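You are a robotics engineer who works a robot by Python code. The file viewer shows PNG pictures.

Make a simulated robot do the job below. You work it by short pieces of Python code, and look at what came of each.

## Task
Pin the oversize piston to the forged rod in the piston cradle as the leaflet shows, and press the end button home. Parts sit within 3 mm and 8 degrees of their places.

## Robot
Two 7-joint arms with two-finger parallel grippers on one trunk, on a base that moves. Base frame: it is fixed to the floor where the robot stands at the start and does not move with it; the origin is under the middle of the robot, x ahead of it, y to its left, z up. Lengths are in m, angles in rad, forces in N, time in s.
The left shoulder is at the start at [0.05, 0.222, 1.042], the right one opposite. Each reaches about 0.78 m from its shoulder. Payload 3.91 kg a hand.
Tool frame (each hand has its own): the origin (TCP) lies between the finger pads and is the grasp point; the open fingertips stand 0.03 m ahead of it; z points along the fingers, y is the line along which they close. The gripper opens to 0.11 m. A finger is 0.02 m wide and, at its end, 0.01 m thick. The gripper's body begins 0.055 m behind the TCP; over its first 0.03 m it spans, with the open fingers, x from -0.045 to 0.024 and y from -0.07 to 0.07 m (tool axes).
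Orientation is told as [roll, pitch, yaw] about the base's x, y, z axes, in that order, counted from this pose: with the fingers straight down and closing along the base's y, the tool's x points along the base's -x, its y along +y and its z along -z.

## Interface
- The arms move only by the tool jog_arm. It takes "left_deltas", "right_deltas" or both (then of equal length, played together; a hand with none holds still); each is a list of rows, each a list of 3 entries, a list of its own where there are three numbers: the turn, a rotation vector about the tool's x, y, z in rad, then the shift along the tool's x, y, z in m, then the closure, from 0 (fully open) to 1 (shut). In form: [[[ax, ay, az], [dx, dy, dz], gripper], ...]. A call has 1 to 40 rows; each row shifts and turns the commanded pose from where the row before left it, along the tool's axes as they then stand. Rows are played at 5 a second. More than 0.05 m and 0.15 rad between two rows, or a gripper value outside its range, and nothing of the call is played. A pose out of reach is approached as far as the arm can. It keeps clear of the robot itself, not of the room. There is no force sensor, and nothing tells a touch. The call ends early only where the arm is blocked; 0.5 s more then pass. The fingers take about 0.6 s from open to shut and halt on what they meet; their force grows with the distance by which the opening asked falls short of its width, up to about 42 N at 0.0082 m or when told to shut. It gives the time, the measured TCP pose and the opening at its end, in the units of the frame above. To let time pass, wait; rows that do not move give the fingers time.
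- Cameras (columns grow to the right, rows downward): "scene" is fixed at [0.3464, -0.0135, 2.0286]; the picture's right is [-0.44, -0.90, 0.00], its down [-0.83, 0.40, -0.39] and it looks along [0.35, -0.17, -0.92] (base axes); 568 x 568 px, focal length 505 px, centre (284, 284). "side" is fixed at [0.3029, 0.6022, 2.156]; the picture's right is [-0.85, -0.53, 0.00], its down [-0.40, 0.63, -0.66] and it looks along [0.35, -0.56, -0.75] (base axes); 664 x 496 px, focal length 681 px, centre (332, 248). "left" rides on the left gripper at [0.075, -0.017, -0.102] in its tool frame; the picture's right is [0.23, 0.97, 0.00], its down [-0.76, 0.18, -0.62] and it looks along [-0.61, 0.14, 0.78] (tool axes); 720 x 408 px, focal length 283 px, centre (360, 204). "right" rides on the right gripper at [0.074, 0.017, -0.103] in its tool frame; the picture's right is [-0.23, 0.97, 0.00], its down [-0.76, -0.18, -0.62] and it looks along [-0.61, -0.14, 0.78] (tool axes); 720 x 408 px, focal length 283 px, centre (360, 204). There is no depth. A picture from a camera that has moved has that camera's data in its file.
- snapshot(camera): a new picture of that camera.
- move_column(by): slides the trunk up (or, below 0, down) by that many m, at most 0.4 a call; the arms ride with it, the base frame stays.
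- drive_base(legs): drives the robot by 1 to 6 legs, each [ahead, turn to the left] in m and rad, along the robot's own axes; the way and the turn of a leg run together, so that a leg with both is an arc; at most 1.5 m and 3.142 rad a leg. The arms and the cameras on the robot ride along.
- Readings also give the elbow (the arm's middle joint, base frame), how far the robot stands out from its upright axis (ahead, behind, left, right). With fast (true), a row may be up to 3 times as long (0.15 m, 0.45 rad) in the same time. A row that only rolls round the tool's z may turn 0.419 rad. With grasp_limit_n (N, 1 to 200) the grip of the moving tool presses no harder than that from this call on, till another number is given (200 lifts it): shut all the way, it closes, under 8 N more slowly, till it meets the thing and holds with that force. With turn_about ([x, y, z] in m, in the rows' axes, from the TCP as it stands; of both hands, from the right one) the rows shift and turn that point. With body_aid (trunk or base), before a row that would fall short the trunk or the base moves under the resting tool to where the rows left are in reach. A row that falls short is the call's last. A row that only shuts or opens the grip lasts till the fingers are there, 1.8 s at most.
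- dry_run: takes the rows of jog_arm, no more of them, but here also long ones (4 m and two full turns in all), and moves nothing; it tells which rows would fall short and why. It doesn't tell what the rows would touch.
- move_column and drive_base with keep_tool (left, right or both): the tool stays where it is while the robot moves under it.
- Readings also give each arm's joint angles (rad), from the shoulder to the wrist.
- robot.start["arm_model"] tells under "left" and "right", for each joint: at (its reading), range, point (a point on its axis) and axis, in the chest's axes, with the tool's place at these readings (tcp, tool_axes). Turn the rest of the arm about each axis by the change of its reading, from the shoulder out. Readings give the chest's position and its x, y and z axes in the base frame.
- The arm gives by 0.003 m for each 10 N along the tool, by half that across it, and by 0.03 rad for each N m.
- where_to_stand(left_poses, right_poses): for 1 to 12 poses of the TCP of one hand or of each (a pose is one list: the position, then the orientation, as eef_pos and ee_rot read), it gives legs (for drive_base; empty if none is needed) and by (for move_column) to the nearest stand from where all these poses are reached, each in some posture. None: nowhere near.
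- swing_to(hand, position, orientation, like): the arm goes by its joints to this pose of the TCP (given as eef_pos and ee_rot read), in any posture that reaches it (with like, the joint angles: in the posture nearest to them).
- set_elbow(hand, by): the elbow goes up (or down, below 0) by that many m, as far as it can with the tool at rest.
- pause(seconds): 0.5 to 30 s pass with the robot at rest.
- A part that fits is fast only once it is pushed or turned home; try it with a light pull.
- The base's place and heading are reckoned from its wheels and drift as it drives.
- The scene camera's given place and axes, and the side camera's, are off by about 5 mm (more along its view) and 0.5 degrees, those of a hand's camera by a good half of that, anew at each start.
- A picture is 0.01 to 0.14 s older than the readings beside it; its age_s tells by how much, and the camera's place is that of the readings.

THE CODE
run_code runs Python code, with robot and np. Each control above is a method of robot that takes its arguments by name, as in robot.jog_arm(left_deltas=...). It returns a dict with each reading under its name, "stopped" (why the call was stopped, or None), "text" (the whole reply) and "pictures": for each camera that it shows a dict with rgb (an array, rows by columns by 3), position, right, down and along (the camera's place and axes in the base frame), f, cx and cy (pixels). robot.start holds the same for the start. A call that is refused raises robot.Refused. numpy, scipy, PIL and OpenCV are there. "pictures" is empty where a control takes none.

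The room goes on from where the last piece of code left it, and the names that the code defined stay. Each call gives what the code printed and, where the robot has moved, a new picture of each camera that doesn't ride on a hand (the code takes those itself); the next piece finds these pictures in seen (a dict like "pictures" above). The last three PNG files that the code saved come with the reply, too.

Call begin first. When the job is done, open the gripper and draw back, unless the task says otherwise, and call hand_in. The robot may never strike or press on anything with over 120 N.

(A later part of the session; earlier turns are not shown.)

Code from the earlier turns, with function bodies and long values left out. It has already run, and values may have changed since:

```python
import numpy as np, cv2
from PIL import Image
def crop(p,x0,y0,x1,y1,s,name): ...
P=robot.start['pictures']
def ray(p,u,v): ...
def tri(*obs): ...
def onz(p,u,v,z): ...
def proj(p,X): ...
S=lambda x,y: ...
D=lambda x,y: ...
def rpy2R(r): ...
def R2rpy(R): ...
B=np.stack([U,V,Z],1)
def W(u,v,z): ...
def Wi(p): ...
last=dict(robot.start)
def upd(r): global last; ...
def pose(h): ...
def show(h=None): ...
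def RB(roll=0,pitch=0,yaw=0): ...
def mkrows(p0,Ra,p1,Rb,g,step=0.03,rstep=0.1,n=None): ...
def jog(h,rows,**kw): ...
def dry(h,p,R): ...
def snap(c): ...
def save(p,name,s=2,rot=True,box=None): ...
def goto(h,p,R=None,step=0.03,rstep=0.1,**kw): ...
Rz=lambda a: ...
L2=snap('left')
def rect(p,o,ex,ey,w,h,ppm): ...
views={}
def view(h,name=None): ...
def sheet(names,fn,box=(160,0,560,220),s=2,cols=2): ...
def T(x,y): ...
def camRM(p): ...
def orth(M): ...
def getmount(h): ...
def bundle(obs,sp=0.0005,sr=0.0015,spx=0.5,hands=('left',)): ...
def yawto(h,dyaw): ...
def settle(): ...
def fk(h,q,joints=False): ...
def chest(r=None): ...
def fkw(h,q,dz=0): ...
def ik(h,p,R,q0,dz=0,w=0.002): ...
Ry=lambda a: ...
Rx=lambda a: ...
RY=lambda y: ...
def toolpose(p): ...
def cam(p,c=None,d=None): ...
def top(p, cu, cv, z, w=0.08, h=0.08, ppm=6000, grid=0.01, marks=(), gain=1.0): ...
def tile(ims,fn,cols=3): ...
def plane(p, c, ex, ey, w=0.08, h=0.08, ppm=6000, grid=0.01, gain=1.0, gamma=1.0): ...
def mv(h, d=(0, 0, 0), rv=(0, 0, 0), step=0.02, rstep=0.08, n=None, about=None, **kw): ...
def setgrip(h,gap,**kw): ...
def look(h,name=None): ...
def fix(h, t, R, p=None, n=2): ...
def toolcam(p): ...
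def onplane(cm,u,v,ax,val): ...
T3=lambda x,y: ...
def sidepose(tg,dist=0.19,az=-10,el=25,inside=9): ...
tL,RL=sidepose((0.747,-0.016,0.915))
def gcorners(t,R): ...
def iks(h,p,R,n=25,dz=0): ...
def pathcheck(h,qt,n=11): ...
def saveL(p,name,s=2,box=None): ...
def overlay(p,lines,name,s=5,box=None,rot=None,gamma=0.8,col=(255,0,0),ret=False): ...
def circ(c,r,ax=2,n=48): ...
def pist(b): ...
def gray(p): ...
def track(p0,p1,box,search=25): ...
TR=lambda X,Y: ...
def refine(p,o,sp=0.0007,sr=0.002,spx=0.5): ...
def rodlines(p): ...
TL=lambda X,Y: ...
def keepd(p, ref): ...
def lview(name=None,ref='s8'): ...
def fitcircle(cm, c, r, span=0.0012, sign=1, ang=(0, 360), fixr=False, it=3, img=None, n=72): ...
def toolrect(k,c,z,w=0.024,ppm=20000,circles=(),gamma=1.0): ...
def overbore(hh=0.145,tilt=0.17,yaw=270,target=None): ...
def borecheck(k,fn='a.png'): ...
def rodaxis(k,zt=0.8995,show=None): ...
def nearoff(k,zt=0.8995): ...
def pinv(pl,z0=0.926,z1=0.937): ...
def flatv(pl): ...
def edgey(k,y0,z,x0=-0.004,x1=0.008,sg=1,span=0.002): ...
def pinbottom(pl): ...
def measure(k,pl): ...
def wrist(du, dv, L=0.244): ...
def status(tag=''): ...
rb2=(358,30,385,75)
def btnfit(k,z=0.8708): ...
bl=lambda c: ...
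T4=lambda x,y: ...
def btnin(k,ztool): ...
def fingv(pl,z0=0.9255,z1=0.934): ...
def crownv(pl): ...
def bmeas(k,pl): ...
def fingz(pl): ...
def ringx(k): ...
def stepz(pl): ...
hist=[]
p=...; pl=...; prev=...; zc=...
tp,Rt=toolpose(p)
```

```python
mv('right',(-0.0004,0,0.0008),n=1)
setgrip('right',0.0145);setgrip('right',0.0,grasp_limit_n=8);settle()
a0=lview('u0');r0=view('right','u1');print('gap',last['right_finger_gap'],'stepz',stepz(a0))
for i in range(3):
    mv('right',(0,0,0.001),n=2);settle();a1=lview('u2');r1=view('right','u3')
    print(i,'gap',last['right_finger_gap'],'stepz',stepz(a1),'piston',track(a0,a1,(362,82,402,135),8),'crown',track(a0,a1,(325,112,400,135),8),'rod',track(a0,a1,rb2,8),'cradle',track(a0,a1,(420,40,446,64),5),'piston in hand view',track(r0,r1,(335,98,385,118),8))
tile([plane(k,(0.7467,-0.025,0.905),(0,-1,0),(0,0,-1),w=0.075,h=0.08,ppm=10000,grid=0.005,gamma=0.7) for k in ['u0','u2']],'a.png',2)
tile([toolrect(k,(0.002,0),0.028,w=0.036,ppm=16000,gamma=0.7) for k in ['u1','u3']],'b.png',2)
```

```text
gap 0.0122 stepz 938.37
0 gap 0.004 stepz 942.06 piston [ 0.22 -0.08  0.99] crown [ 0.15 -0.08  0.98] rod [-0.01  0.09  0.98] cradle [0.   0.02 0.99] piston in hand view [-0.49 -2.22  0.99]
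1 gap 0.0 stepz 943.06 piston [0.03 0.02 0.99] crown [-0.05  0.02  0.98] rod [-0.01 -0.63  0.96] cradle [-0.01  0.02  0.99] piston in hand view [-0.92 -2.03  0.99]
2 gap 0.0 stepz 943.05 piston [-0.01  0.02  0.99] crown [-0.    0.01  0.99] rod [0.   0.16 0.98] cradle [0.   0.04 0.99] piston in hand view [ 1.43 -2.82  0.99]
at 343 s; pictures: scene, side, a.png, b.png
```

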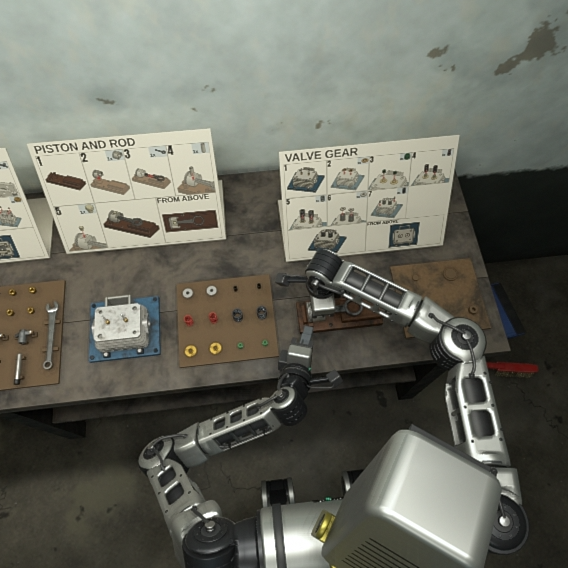

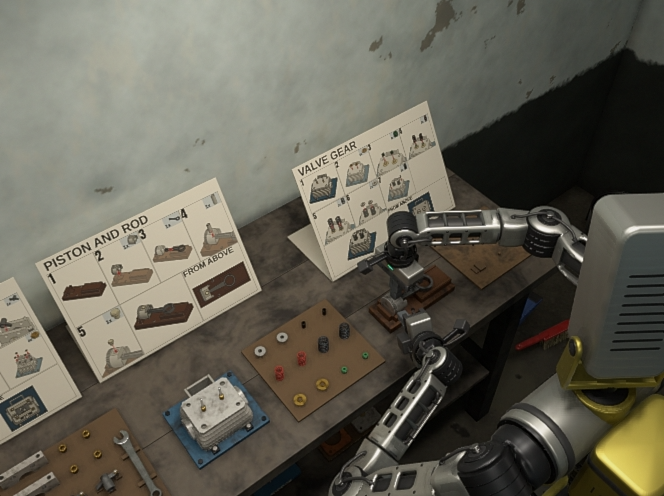

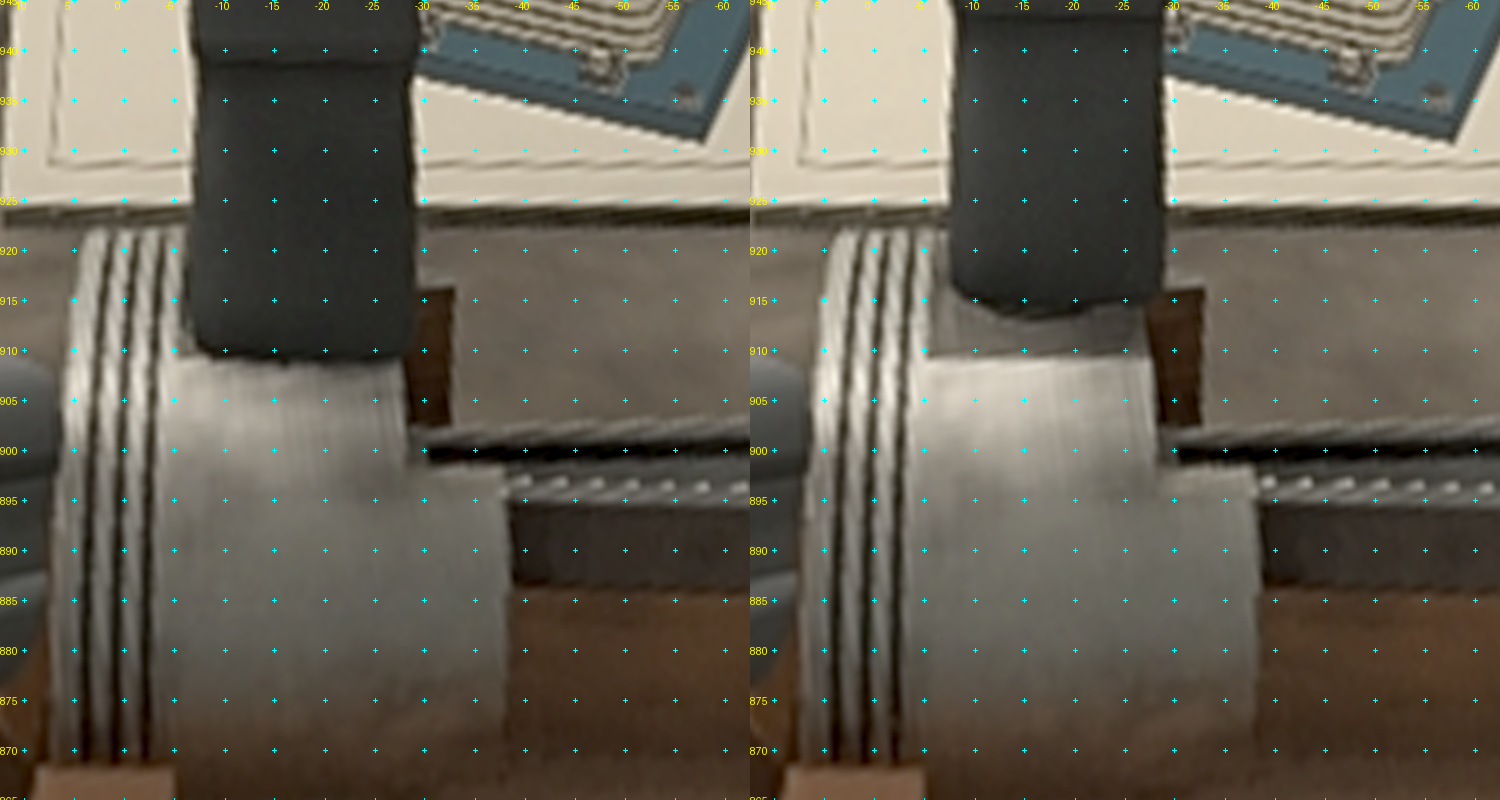

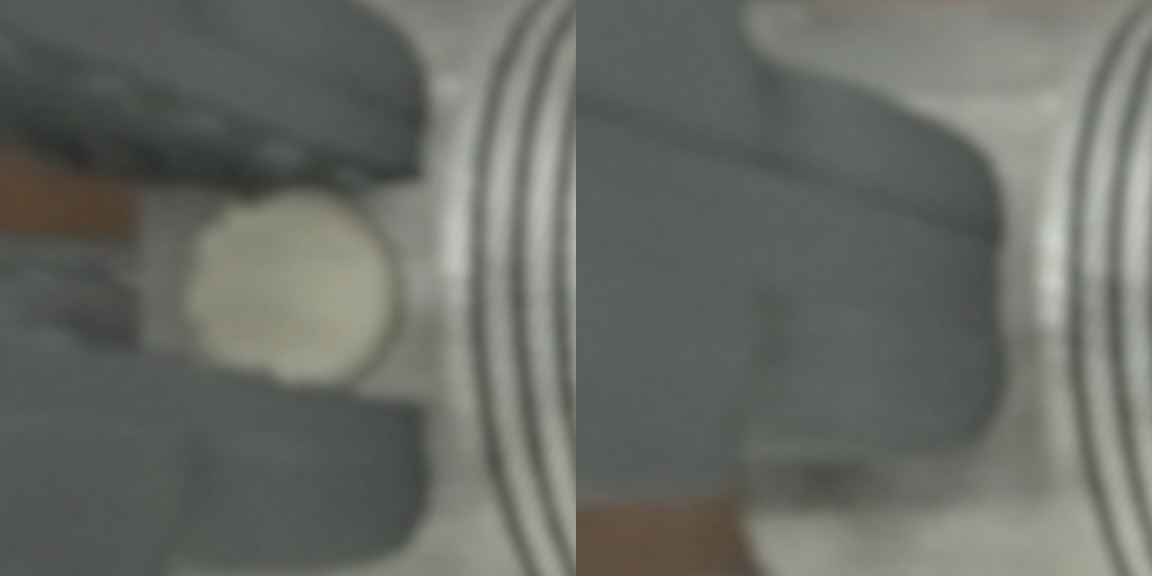

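```python
setgrip('right',0.0,grasp_limit_n=30)
mv('right',(0,0,-0.009),step=0.0015);settle();print(stepz(lview()))
mv('right',(0,0,0.009),step=0.003);mv('right',(0,0,0.03),step=0.008)
setgrip('right',0.09)
t,R=overbore(hh=0.155);goto('right',W(*t),R,step=0.012);p=look('right','w1');pl=lview('s31')
tile([plane(k,(0.7467,-0.0167,0.917),(0,-1,0),(0,0,-1),w=0.03,h=0.022,ppm=26000,grid=0.005,gamma=0.8) for k in ['s28','s31']],'a.png',2)
print('button',track(views['s28'],pl,(331,86,349,110),5),'piston',track(views['s28'],pl,(352,80,400,135),5),'since seating',track(views['s9'],pl,(352,80,400,135),5))
top('w1',0.747,-0.06,0.8995,w=0.17,h=0.09,ppm=8000,gain=1.1).save('b.png')
saveL(pl,'c.png',5,box=(290,0,480,190))
```

```text
942.53
w1 right tcp [ 0.7299 -0.0703  0.958 ] rpy [ 0.0063  0.1671 -1.5662] gap 0.0895
button [-0.31 -1.2   0.87] piston [-1.84 -0.81  0.96] since seating [ 0.69 -0.05  0.99]
at 350 s; pictures: scene, side, a.png, b.png, c.png
```

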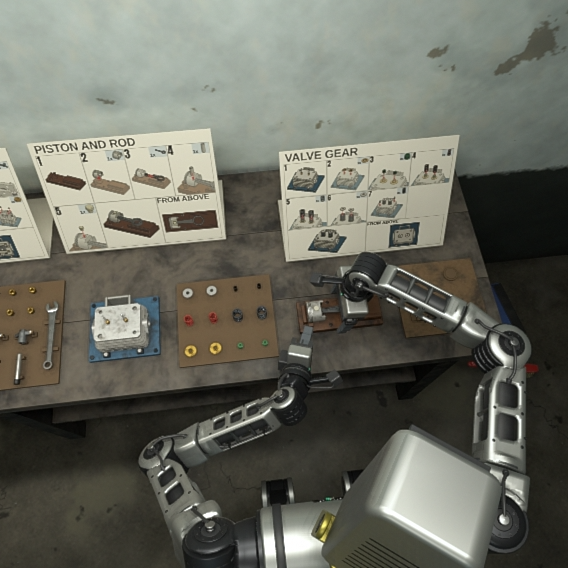

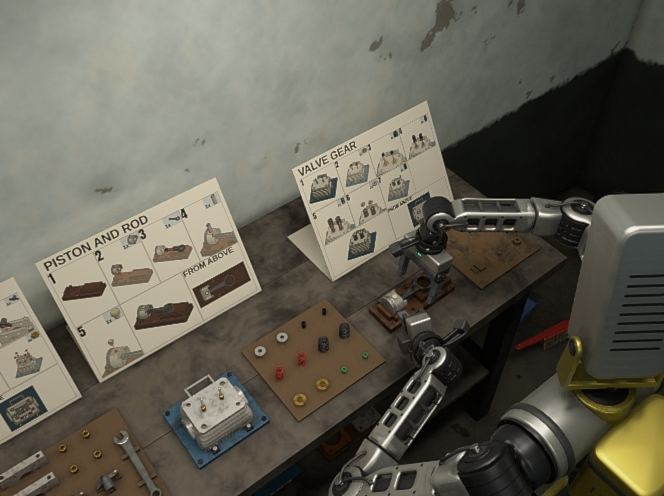

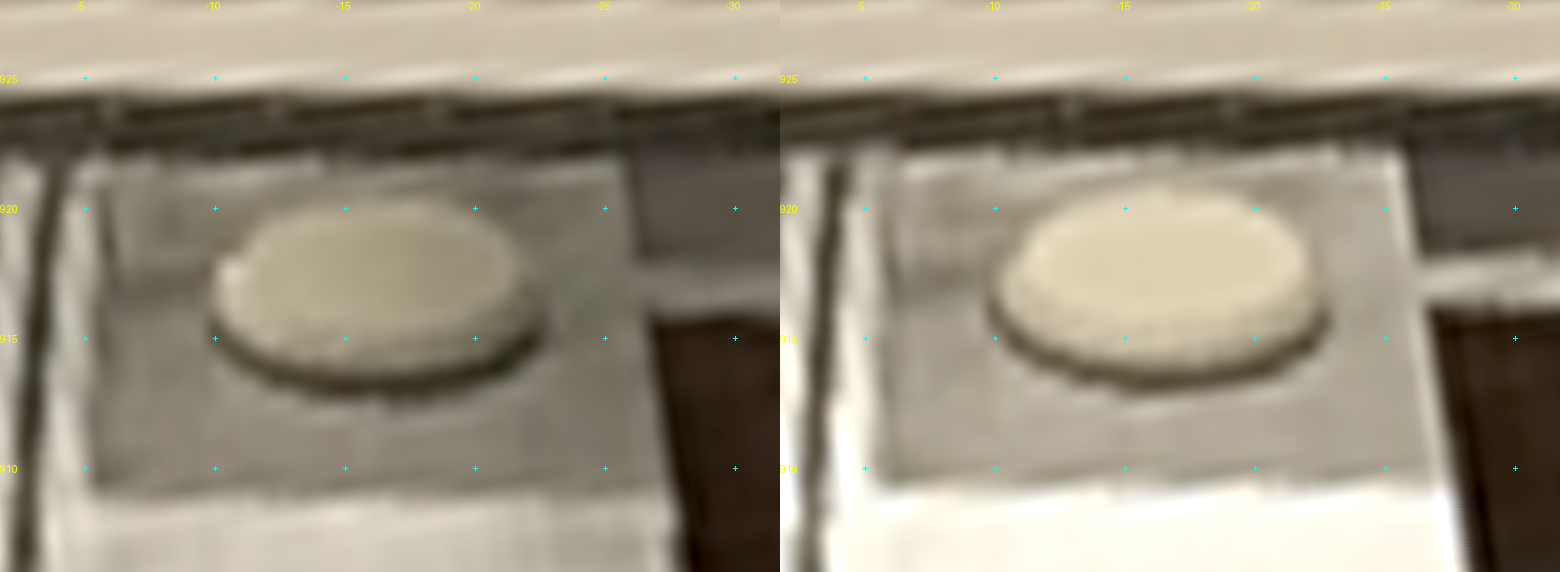

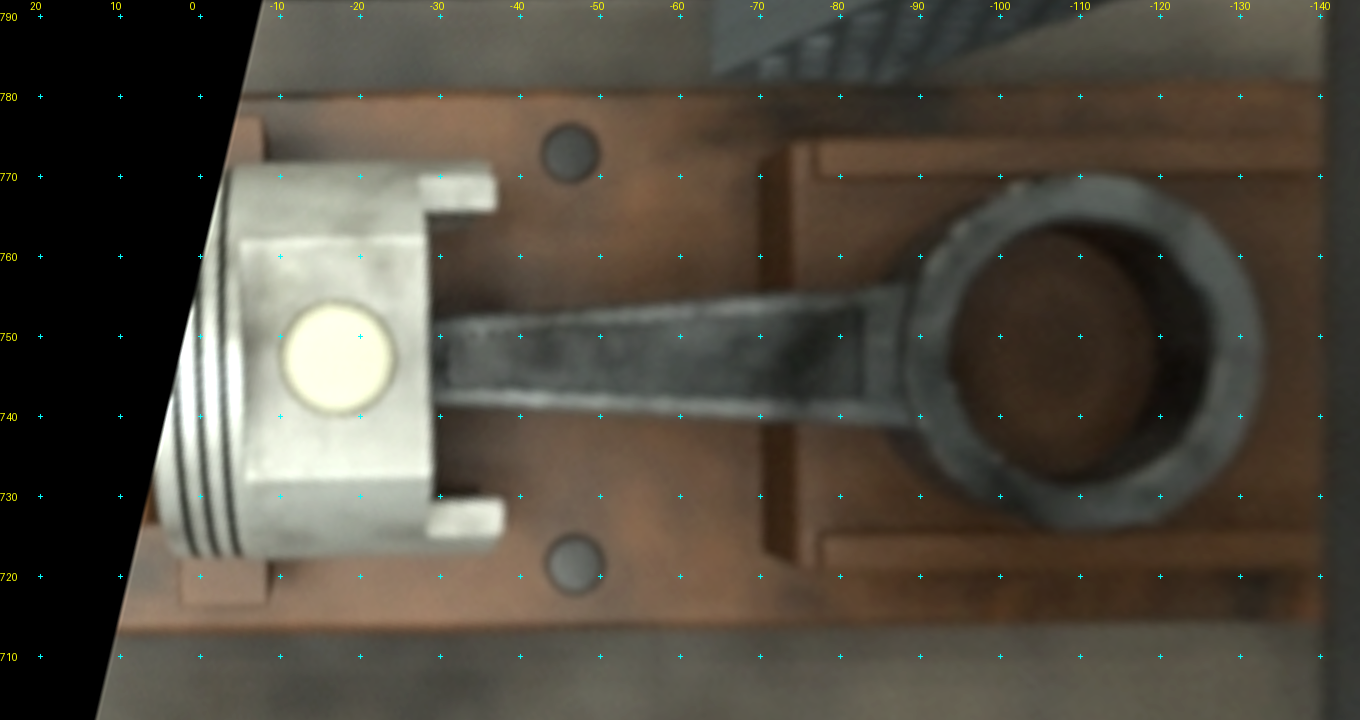

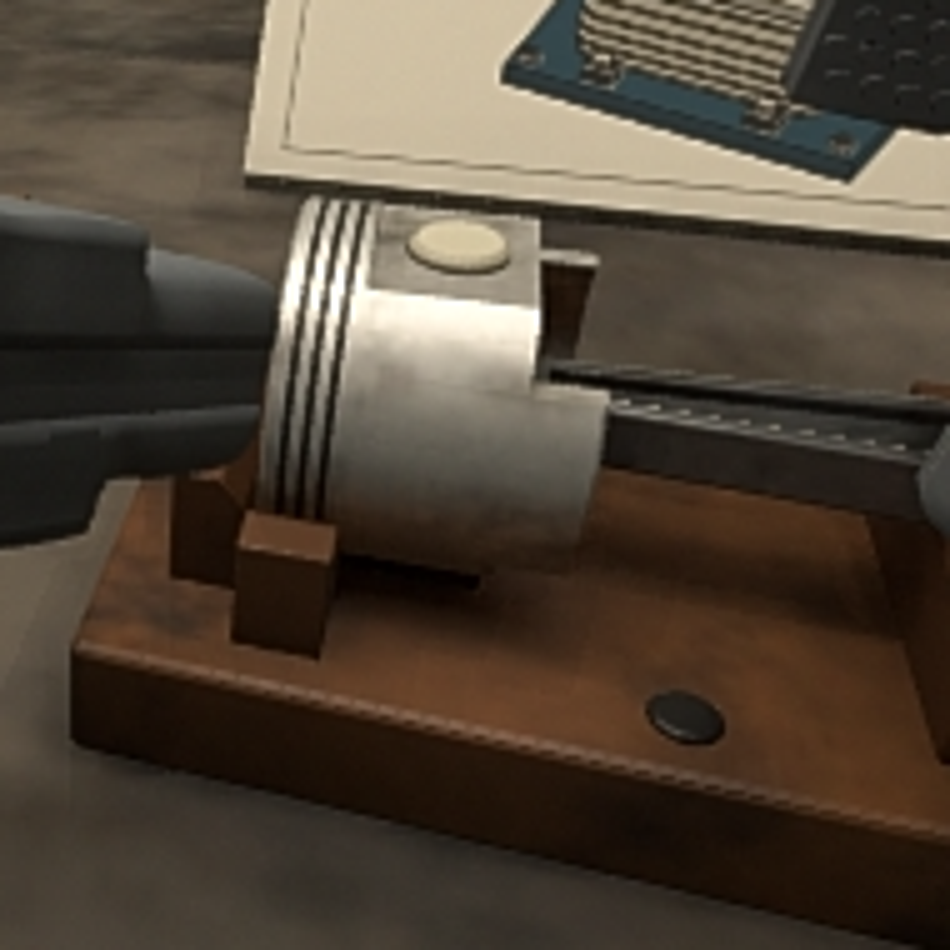

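```python
goto('right',W(0.72,-0.10,1.08),RY(270),step=0.02)
goto('right',W(0.62,-0.36,1.12),RY(270),step=0.03)
setgrip('right',0.11,grasp_limit_n=200)
pL=np.array([0.68,0.11,1.0]);dry('left',W(*pL),B@RL)
goto('left',W(*pL),B@RL,step=0.015)
goto('left',W(0.70,0.26,1.10),B@RL,step=0.025)
setgrip('left',0.11);settle();show()
```

```text
every row is in reach
left uvz [0.6998 0.2617 1.1006] rpy(bench) [-1.143  0.063  1.257] gap 0.11 q [0.845, 1.335, -0.628, 2.241, 0.993, -0.848, 2.278] elbow [0.3356 0.5083 1.0999]
right uvz [ 0.6199 -0.3594  1.1204] rpy(bench) [-0.001 -0.003 -1.568] gap 0.1096 q [1.958, 1.183, -1.496, 1.717, -1.351, 1.979, -0.981] elbow [ 0.3895 -0.4899  1.1902]
at 362 s; pictures: scene, side
```

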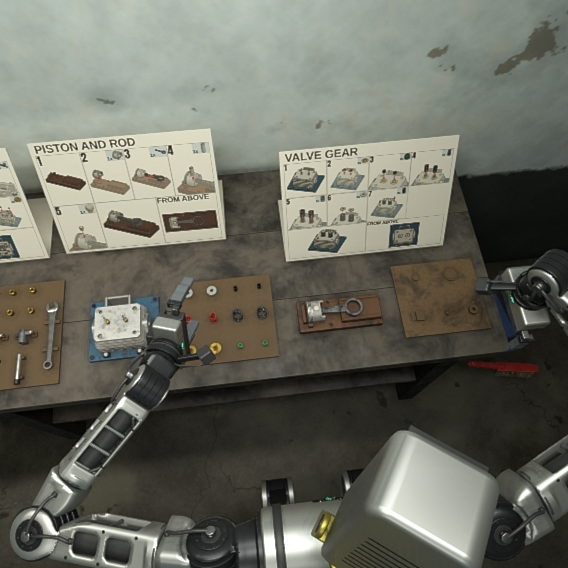

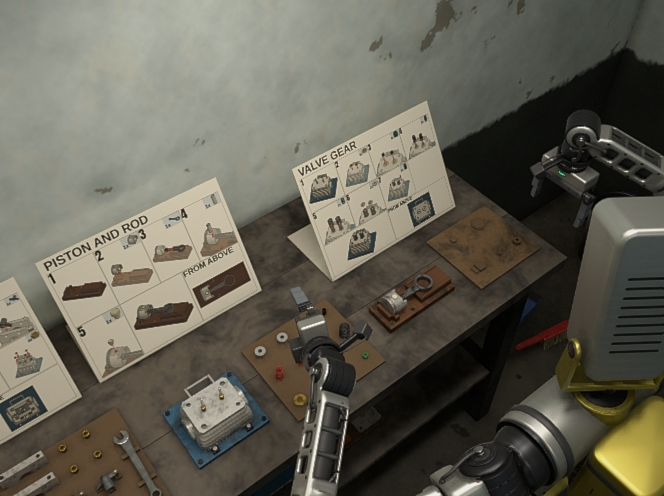

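```python
sc1=snap('scene');sd1=snap('side')
def pair(a,b,box,s):
    return [Image.fromarray(x['rgb']).crop(box).resize((int((box[2]-box[0])*s),int((box[3]-box[1])*s)),Image.BICUBIC) for x in (a,b)]
tile(pair(P['scene'],sc1,(0,120,520,410),2.6),'a.png',1)
tile(pair(P['side'],sd1,(230,190,560,430),2.4),'b.png',2)
```

```text
at 362 s; pictures: a.png, b.png
```

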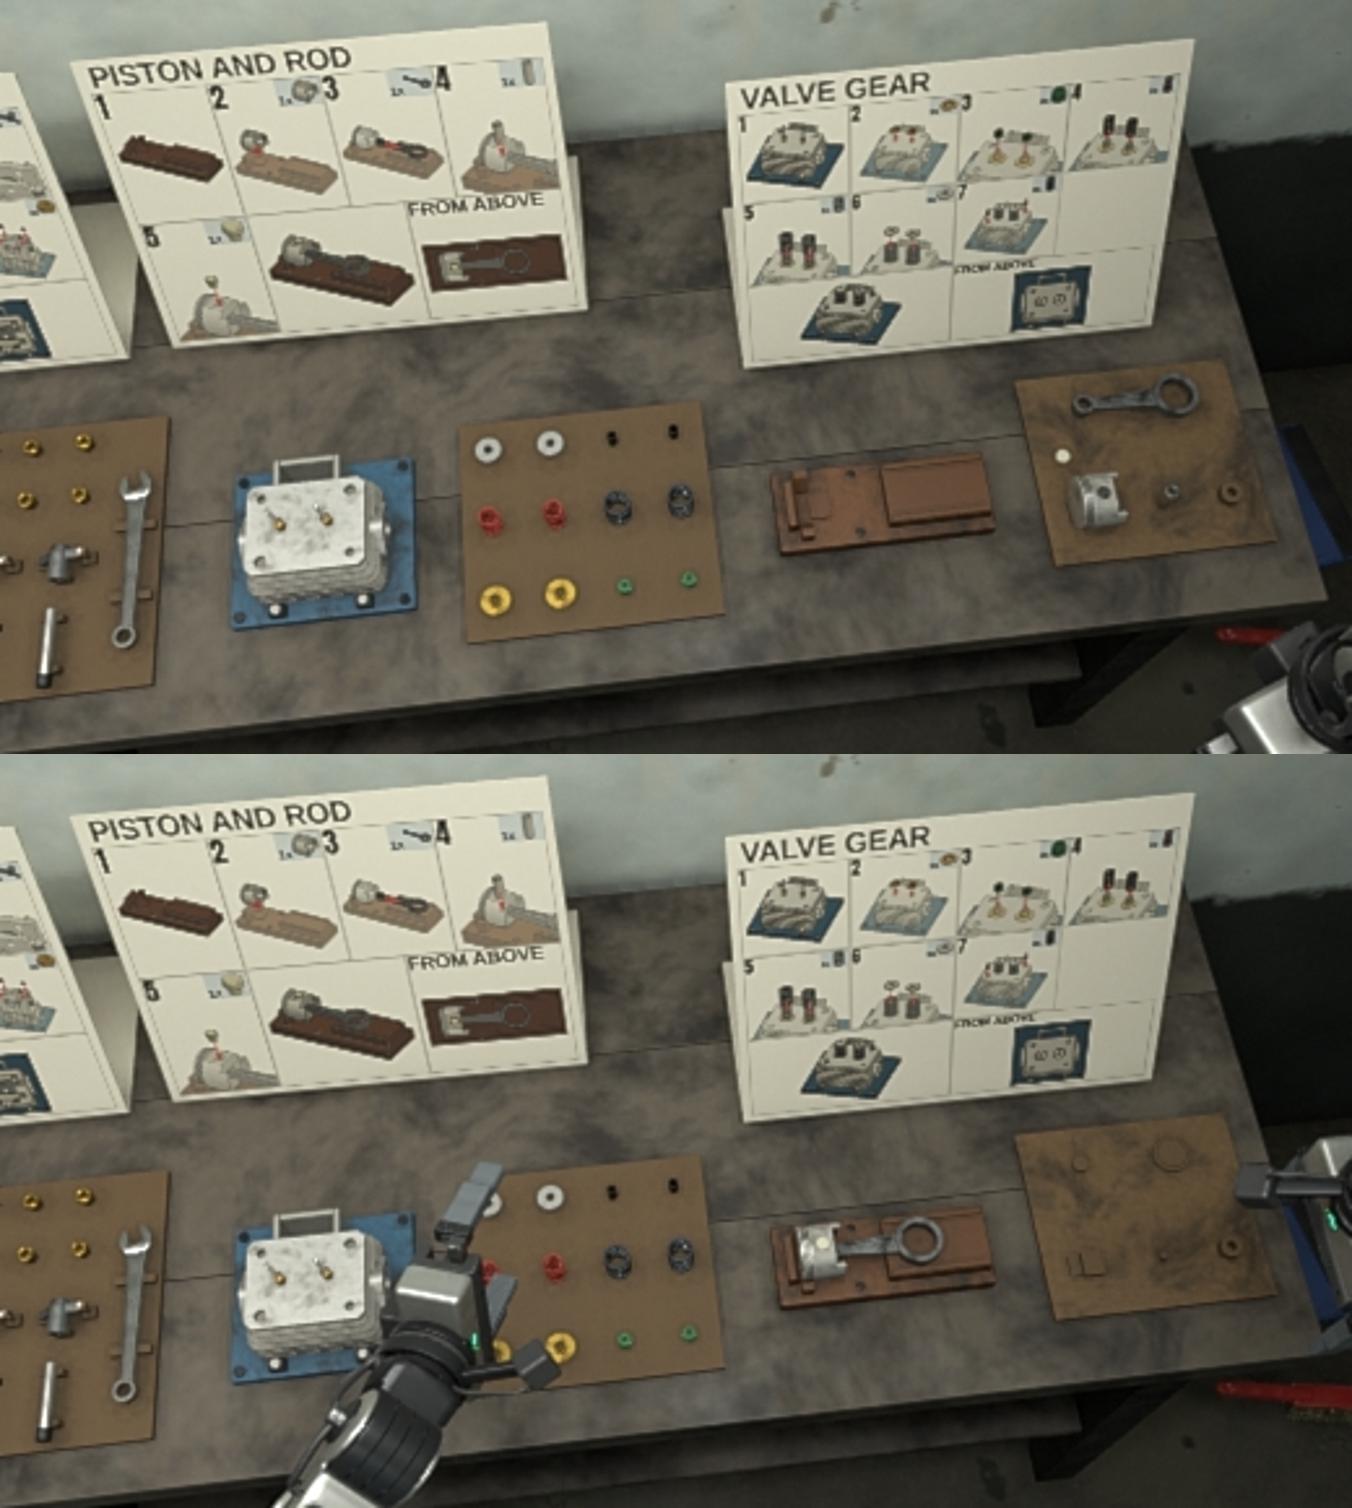

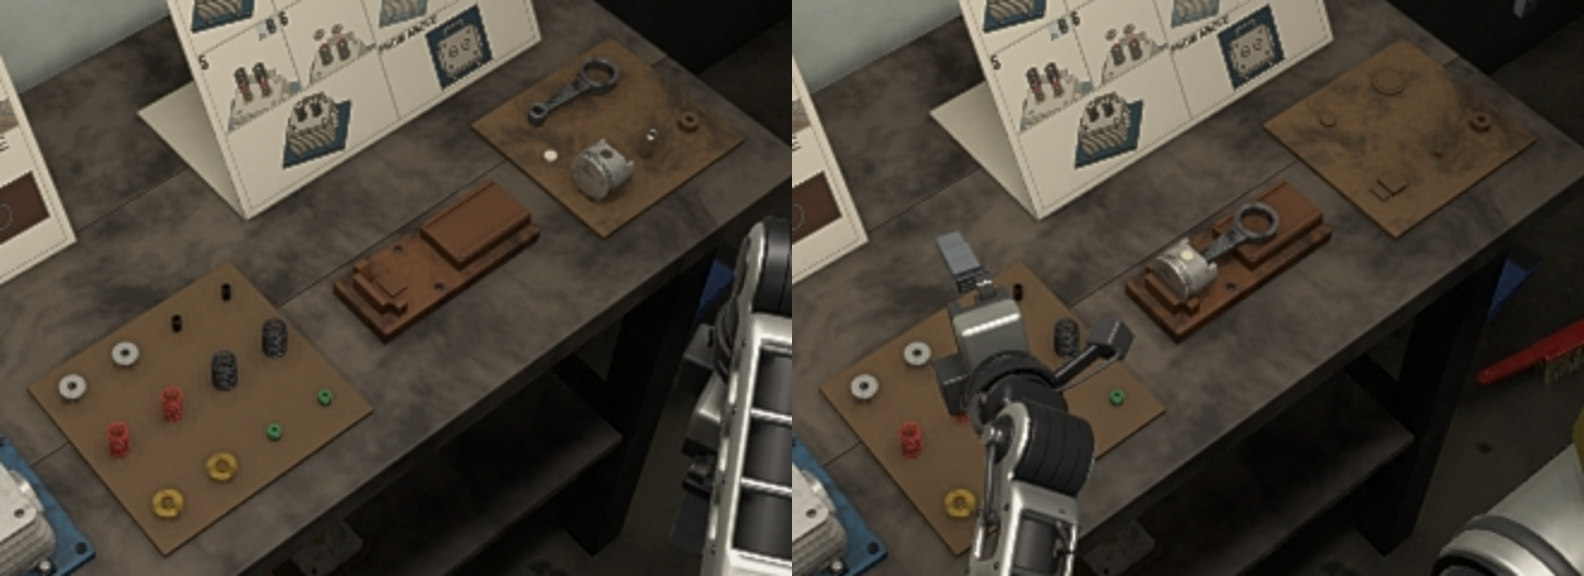

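Request:
hand_in()

```text
Handed in.
```

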